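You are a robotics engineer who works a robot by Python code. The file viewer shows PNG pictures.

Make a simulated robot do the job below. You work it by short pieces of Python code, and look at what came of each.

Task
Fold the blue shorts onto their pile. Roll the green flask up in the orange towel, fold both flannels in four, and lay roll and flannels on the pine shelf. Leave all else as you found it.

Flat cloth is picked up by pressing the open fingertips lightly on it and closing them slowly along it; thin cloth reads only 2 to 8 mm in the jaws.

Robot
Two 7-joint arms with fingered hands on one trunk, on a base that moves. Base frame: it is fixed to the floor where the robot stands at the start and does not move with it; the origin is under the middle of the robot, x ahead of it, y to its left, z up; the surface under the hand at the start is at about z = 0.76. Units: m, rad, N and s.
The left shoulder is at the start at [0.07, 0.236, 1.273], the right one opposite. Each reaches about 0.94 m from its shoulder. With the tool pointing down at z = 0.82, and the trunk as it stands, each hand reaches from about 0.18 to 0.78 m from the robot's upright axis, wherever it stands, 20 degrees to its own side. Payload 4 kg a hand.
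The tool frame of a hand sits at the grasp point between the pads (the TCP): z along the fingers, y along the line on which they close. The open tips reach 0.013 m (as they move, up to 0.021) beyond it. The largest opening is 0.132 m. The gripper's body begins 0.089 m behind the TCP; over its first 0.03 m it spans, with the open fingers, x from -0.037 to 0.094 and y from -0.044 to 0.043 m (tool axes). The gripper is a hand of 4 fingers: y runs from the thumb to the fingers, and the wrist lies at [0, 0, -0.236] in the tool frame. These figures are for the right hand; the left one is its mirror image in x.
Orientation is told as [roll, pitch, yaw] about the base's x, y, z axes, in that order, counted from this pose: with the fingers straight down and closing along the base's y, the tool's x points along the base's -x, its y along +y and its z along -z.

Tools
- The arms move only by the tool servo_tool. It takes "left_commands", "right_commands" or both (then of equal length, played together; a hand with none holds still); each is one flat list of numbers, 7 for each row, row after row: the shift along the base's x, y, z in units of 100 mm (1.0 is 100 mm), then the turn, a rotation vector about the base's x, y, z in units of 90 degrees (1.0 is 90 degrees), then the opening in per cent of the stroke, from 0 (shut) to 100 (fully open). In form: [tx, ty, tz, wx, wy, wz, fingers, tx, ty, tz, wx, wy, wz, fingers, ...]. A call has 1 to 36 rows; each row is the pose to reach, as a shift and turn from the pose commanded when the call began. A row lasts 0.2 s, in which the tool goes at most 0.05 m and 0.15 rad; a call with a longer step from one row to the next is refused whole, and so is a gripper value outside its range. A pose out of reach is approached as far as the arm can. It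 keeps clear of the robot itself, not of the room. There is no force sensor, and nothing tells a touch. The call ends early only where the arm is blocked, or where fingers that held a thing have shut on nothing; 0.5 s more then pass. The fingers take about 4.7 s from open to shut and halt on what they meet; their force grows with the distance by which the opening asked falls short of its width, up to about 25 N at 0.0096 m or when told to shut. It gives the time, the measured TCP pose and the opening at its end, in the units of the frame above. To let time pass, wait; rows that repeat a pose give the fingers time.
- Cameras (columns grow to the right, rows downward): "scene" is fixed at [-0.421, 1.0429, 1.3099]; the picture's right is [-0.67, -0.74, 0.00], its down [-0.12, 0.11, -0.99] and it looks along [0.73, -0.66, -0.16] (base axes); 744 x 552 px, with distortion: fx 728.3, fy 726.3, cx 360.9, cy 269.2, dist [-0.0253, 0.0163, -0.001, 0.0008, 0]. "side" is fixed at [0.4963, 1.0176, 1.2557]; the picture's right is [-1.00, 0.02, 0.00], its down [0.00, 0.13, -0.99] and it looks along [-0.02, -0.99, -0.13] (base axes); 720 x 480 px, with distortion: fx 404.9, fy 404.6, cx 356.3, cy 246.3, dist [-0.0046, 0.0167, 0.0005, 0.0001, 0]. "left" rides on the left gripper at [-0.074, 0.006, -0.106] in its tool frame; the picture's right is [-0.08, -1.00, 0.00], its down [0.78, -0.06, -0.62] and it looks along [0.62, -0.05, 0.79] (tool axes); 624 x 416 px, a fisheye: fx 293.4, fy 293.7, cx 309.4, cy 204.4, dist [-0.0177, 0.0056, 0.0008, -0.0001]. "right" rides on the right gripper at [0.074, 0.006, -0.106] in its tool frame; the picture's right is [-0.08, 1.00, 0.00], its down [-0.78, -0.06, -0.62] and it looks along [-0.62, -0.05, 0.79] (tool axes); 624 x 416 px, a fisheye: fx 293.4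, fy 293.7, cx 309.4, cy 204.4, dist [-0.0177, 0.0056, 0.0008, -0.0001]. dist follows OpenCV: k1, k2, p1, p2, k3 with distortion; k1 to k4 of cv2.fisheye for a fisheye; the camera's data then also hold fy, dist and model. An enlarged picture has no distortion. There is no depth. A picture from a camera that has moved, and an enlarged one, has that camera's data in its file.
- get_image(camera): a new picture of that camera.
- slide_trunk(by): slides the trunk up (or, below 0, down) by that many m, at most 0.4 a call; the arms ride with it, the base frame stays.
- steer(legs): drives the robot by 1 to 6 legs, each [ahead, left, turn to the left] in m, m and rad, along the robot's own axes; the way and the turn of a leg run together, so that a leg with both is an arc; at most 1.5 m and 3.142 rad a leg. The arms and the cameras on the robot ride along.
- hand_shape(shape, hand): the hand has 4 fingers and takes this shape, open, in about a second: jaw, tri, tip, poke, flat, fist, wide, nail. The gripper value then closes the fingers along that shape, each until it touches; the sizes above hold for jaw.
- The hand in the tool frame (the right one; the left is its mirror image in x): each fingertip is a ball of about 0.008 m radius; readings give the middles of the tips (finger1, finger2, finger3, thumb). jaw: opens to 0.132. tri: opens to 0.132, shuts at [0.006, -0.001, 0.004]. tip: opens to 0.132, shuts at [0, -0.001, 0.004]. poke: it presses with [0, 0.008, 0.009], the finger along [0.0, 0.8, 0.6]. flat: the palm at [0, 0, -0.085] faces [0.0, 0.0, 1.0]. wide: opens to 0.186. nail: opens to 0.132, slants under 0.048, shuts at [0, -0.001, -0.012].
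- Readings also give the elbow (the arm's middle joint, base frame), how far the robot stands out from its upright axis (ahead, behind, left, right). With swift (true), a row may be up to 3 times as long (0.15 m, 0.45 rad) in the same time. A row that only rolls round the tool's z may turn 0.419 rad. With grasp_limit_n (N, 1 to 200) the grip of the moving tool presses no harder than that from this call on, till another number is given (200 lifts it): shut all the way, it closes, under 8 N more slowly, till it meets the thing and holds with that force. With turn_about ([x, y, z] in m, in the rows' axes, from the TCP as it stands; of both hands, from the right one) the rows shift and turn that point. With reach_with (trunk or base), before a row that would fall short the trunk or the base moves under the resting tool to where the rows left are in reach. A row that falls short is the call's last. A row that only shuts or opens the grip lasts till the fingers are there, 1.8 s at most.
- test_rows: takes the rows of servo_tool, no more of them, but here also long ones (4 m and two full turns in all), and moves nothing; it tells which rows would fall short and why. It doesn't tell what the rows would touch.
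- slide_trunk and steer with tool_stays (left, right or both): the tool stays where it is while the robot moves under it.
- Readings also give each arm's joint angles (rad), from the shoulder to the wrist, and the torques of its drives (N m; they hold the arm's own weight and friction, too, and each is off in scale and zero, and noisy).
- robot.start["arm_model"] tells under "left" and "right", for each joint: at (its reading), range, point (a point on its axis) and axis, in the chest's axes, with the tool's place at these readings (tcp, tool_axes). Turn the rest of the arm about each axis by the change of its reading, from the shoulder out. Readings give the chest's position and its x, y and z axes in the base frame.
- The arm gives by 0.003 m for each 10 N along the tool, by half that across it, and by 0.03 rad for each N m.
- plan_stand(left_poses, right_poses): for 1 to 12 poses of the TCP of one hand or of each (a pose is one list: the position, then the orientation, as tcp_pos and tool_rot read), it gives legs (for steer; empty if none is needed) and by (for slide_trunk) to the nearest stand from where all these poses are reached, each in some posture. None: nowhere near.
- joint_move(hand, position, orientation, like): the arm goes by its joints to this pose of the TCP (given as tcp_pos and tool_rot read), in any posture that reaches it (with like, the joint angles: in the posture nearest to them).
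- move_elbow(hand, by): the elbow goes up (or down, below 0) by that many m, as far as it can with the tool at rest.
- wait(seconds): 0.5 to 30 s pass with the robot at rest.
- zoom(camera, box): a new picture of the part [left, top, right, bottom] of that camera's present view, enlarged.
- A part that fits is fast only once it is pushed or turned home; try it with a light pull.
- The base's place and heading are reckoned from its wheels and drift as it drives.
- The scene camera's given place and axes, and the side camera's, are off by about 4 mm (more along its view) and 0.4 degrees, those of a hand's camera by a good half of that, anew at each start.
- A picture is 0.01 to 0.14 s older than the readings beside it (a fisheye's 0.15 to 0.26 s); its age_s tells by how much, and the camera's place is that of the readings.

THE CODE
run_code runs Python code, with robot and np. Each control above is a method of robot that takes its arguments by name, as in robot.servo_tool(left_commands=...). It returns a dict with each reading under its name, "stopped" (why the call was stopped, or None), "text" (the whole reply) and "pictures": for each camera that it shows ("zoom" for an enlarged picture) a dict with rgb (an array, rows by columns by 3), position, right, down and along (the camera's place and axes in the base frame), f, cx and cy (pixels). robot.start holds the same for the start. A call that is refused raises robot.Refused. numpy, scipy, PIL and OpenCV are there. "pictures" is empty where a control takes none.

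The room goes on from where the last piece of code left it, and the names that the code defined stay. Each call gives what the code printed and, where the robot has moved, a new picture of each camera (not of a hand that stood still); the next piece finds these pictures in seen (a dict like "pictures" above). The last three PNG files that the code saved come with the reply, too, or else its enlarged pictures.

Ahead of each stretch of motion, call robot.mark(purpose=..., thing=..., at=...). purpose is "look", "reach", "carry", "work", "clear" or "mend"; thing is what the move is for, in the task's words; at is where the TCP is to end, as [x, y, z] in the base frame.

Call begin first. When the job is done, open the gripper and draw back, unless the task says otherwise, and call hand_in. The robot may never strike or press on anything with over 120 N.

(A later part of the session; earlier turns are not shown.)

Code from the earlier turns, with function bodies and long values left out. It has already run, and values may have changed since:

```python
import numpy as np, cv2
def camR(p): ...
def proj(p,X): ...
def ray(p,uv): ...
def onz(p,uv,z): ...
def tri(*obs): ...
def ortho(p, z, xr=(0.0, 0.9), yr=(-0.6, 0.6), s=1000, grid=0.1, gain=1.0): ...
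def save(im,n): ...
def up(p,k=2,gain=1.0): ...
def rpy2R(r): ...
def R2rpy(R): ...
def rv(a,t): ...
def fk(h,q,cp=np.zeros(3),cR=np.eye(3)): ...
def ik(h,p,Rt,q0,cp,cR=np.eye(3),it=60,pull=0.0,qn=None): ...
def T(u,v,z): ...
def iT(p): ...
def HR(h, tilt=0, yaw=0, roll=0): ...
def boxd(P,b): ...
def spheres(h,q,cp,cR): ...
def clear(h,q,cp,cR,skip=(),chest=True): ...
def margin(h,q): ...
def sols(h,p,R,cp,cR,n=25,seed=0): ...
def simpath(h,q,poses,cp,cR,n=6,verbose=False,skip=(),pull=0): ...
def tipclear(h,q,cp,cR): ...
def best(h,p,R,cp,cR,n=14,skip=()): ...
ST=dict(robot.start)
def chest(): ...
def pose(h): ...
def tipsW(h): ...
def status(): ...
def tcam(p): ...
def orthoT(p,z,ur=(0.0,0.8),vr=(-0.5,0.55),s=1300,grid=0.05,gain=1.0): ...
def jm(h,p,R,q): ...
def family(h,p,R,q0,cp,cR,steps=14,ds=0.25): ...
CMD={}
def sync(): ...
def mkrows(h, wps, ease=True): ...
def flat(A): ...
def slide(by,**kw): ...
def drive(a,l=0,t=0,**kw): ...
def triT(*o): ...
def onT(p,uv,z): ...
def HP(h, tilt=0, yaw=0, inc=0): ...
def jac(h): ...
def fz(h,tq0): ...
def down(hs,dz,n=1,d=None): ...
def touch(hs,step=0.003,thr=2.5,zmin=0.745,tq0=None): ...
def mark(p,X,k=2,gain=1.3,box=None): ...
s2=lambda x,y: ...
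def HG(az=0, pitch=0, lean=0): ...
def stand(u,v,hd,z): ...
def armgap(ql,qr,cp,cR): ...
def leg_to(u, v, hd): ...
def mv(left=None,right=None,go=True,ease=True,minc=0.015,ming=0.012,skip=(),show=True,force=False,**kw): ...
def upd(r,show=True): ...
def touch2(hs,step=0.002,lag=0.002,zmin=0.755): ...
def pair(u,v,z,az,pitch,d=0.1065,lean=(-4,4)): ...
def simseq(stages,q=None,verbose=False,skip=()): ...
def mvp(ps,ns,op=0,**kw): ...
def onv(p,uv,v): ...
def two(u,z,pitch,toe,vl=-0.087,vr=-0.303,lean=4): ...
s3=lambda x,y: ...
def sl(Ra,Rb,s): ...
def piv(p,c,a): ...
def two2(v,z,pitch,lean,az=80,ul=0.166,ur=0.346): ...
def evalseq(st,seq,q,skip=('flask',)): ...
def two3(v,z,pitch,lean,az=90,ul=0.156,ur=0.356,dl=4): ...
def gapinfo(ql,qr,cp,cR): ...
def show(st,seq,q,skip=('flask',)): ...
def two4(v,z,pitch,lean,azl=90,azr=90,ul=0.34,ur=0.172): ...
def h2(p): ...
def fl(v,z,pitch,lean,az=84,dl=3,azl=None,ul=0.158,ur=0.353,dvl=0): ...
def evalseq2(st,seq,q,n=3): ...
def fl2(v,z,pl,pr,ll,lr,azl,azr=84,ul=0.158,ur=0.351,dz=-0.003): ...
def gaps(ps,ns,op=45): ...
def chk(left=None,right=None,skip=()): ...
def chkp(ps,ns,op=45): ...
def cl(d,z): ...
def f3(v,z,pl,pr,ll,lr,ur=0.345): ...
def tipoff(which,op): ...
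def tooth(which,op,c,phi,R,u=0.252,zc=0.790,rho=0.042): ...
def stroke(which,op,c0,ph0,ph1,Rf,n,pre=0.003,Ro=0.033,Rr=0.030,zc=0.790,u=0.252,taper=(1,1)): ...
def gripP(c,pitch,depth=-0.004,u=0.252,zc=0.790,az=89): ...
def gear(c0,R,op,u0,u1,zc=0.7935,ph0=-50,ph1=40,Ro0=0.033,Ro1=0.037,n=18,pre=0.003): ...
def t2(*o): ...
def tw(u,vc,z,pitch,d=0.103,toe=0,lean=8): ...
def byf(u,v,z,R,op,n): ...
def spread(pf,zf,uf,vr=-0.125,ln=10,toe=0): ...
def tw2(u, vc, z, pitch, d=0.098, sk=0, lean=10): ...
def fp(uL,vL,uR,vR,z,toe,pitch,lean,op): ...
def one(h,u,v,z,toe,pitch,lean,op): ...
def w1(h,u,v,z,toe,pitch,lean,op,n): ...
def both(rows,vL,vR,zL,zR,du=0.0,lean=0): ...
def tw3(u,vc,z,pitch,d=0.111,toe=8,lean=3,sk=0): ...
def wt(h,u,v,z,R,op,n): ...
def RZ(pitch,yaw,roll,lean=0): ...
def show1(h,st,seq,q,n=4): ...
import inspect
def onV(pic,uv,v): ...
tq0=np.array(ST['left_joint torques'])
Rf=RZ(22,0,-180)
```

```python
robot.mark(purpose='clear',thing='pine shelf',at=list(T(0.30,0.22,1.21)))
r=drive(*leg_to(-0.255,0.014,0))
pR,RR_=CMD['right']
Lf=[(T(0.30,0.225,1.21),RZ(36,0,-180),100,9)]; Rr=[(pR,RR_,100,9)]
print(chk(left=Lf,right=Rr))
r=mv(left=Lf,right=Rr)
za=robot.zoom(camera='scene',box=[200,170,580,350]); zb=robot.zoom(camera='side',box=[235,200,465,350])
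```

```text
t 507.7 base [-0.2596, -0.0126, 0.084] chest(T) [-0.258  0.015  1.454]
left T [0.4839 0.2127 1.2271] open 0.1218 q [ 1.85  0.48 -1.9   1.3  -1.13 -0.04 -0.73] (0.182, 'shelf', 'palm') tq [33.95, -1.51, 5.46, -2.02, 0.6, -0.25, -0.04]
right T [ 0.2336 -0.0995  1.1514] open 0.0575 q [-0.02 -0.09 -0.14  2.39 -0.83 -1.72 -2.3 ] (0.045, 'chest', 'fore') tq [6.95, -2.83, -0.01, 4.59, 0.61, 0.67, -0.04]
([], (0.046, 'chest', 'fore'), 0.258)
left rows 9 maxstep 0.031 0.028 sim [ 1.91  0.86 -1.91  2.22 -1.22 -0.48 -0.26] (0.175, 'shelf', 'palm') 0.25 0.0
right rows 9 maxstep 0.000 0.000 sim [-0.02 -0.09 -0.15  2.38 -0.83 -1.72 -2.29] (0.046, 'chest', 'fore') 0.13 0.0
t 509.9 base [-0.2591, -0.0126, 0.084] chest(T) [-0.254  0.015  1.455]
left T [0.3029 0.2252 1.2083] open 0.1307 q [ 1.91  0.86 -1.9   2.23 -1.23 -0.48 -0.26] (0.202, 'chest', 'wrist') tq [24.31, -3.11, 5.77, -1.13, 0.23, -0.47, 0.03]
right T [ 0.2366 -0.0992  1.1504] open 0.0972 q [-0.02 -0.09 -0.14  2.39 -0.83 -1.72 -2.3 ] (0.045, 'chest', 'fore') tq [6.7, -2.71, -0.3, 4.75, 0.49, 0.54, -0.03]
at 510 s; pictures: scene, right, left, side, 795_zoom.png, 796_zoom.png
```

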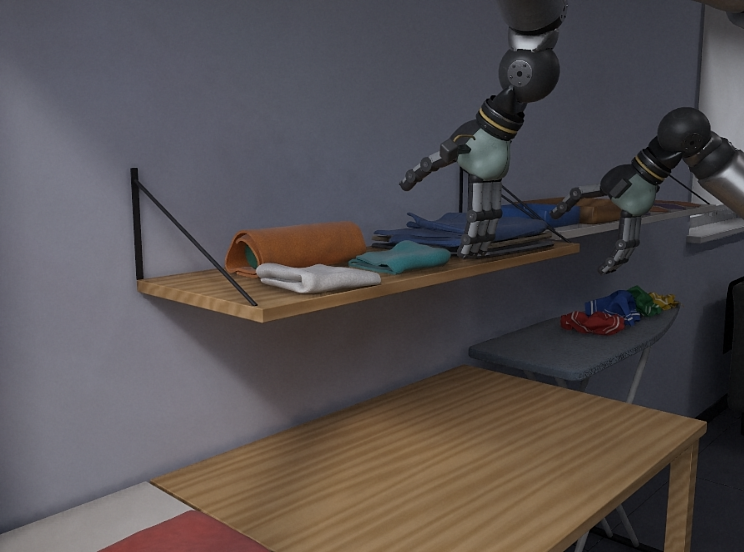

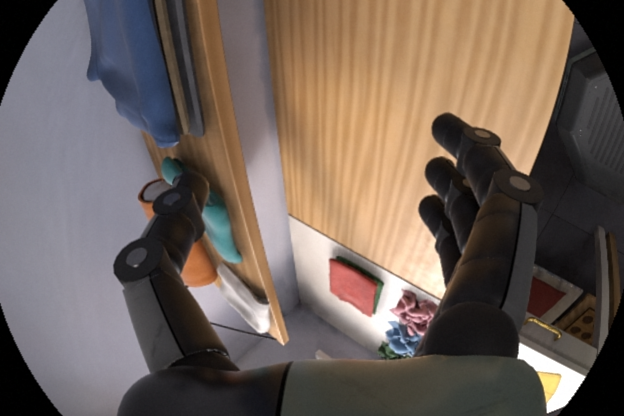

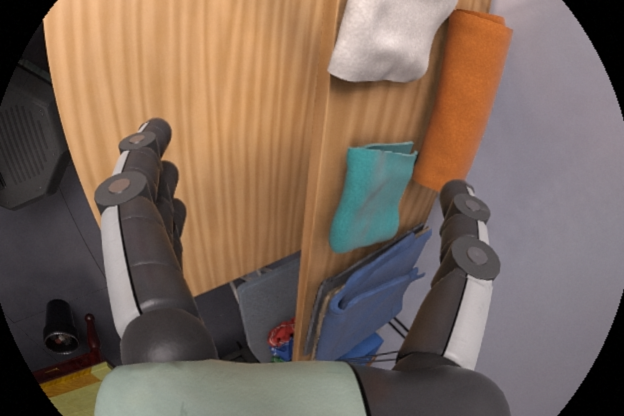

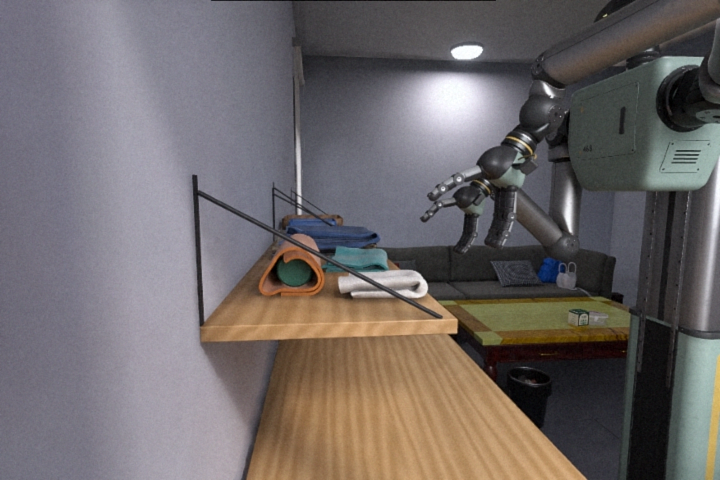

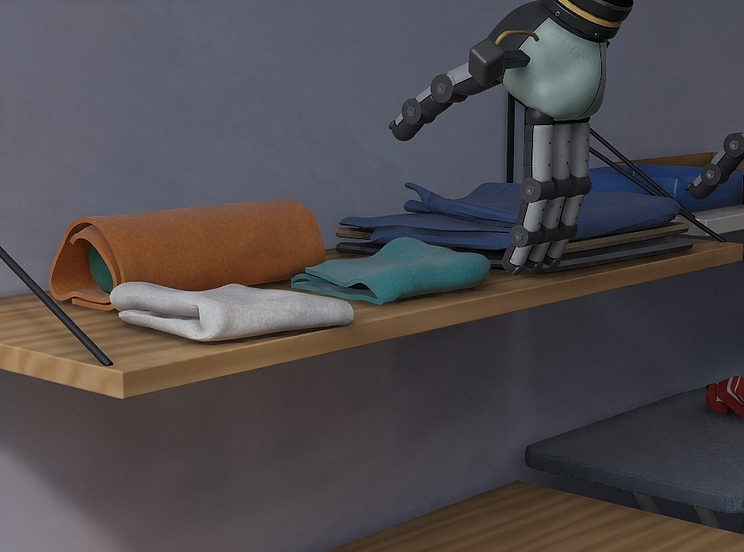

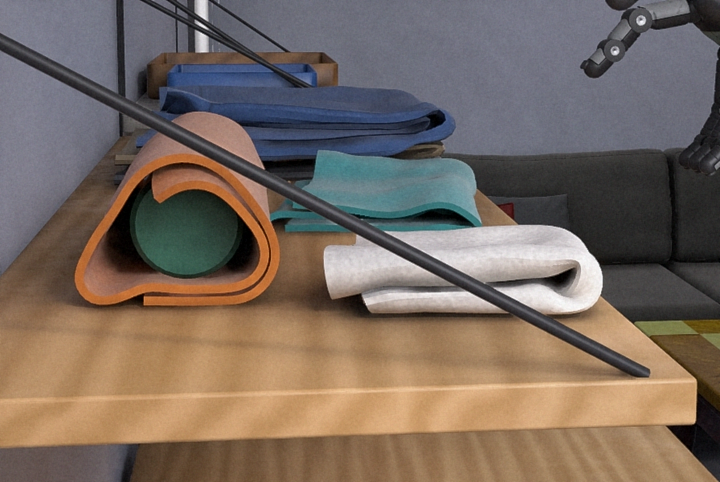

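```python
from PIL import Image
robot.wait(seconds=4)
a=robot.get_image(camera='scene')['pictures']['scene']; b=robot.get_image(camera='side')['pictures']['side']; c=robot.get_image(camera='left')['pictures']['left']
s0=robot.start['pictures']
im=Image.new('RGB',(1488,1032))
im.paste(Image.fromarray(s0['scene']['rgb']),(0,0)); im.paste(Image.fromarray(a['rgb']),(744,0))
im.paste(Image.fromarray(s0['side']['rgb']),(0,552)); im.paste(Image.fromarray(b['rgb']),(744,552))
im.save('cmp.png')
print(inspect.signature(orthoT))
o=orthoT(c,1.11,(0.36,0.74),(-0.3,0.42))
save(o,'top.png')
zb=robot.zoom(camera='side',box=[235,200,465,350]); Image.fromarray(zb['pictures']['zoom']['rgb']).save('endview.png')
```

```text
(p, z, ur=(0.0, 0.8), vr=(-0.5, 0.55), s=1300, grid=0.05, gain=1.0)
at 514 s; pictures: scene, right, side, cmp.png, top.png.png, endview.png
```

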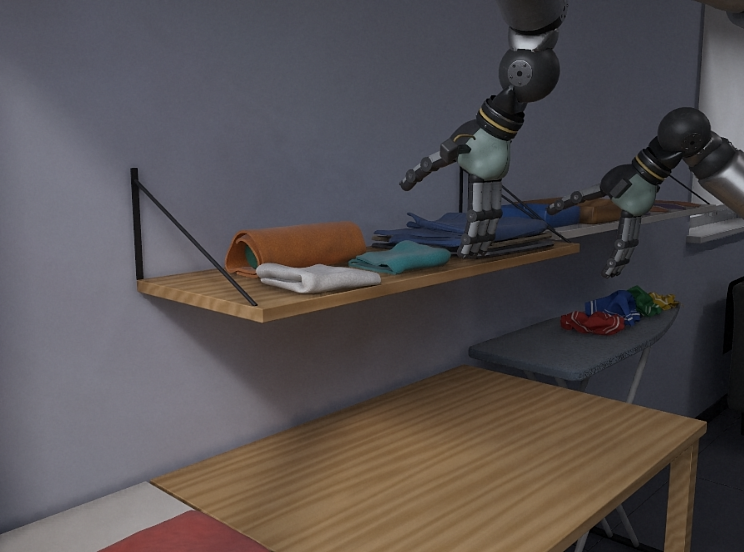

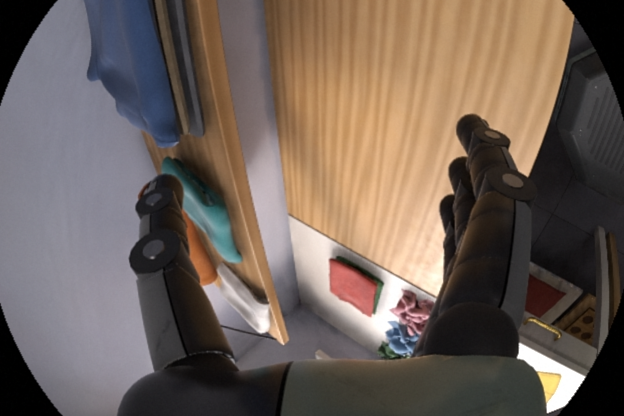

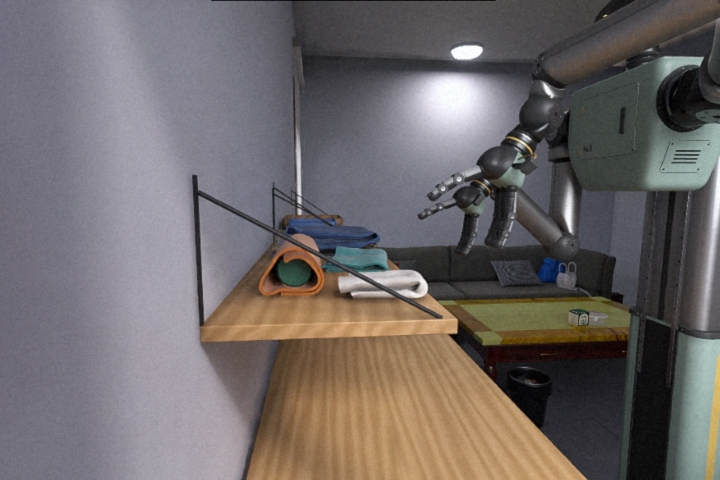

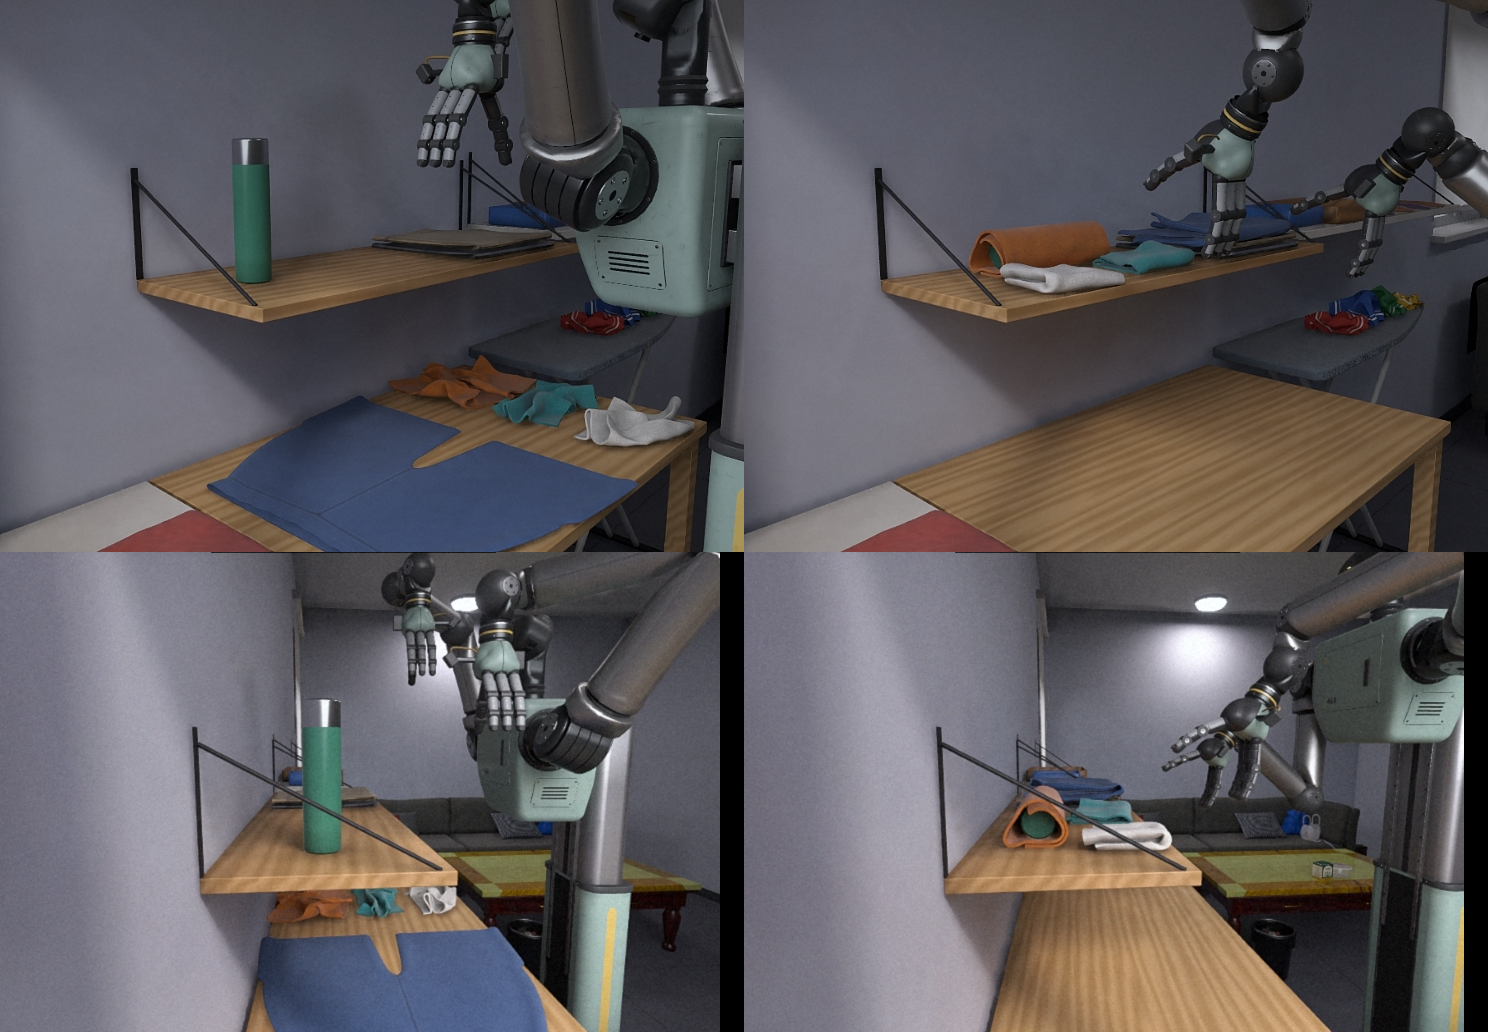

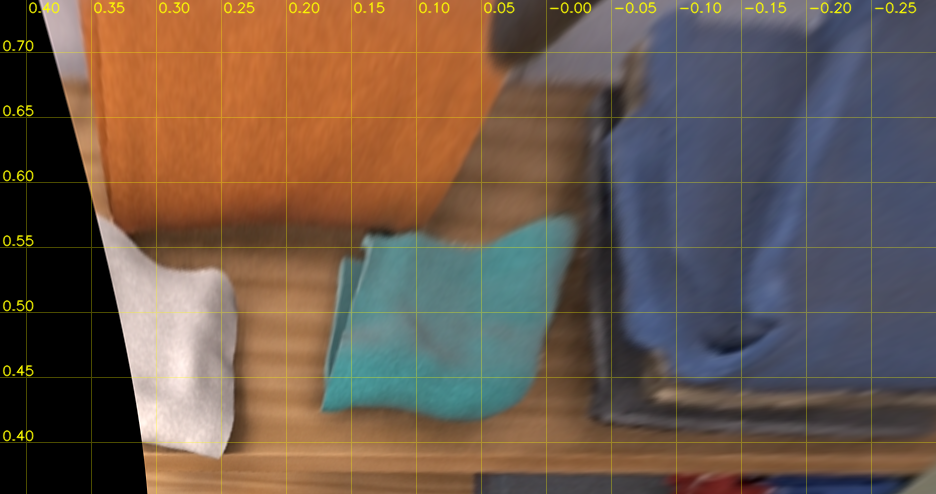

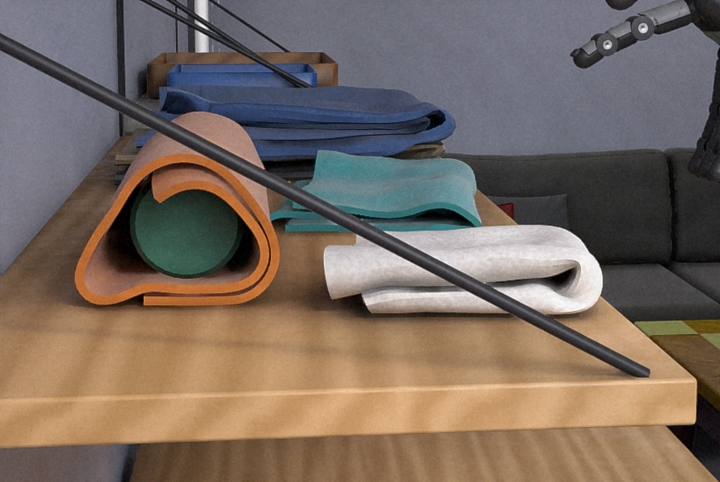

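```python
Zs=robot.zoom(camera='scene',box=[290,240,414,332])['pictures']['zoom']
Zr=robot.zoom(camera='right',box=[190,240,330,360])['pictures']['zoom']
Zl=robot.zoom(camera='left',box=[290,0,470,120])['pictures']['zoom']
```

```text
at 514 s; pictures: 804_zoom.png, 805_zoom.png, 806_zoom.png
```

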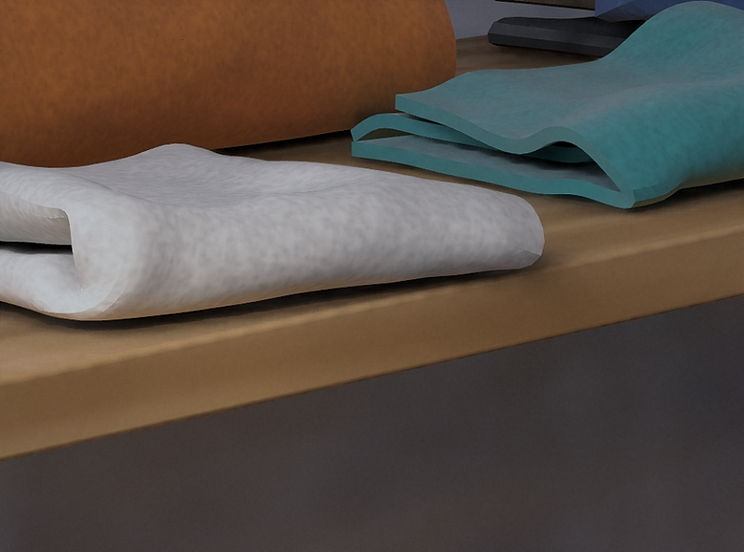

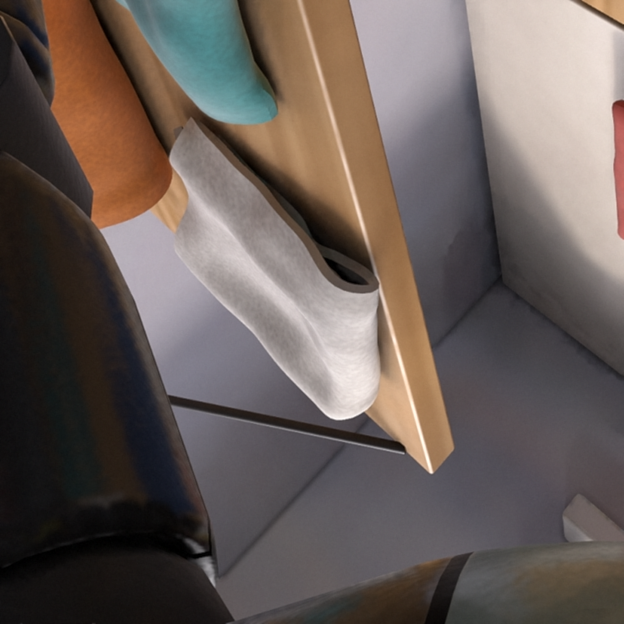

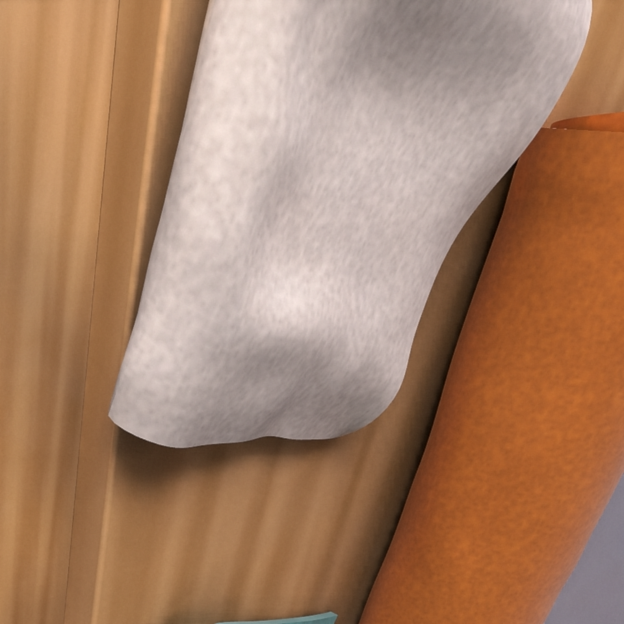

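Request:
hand_in()

```text
Handed in.
```

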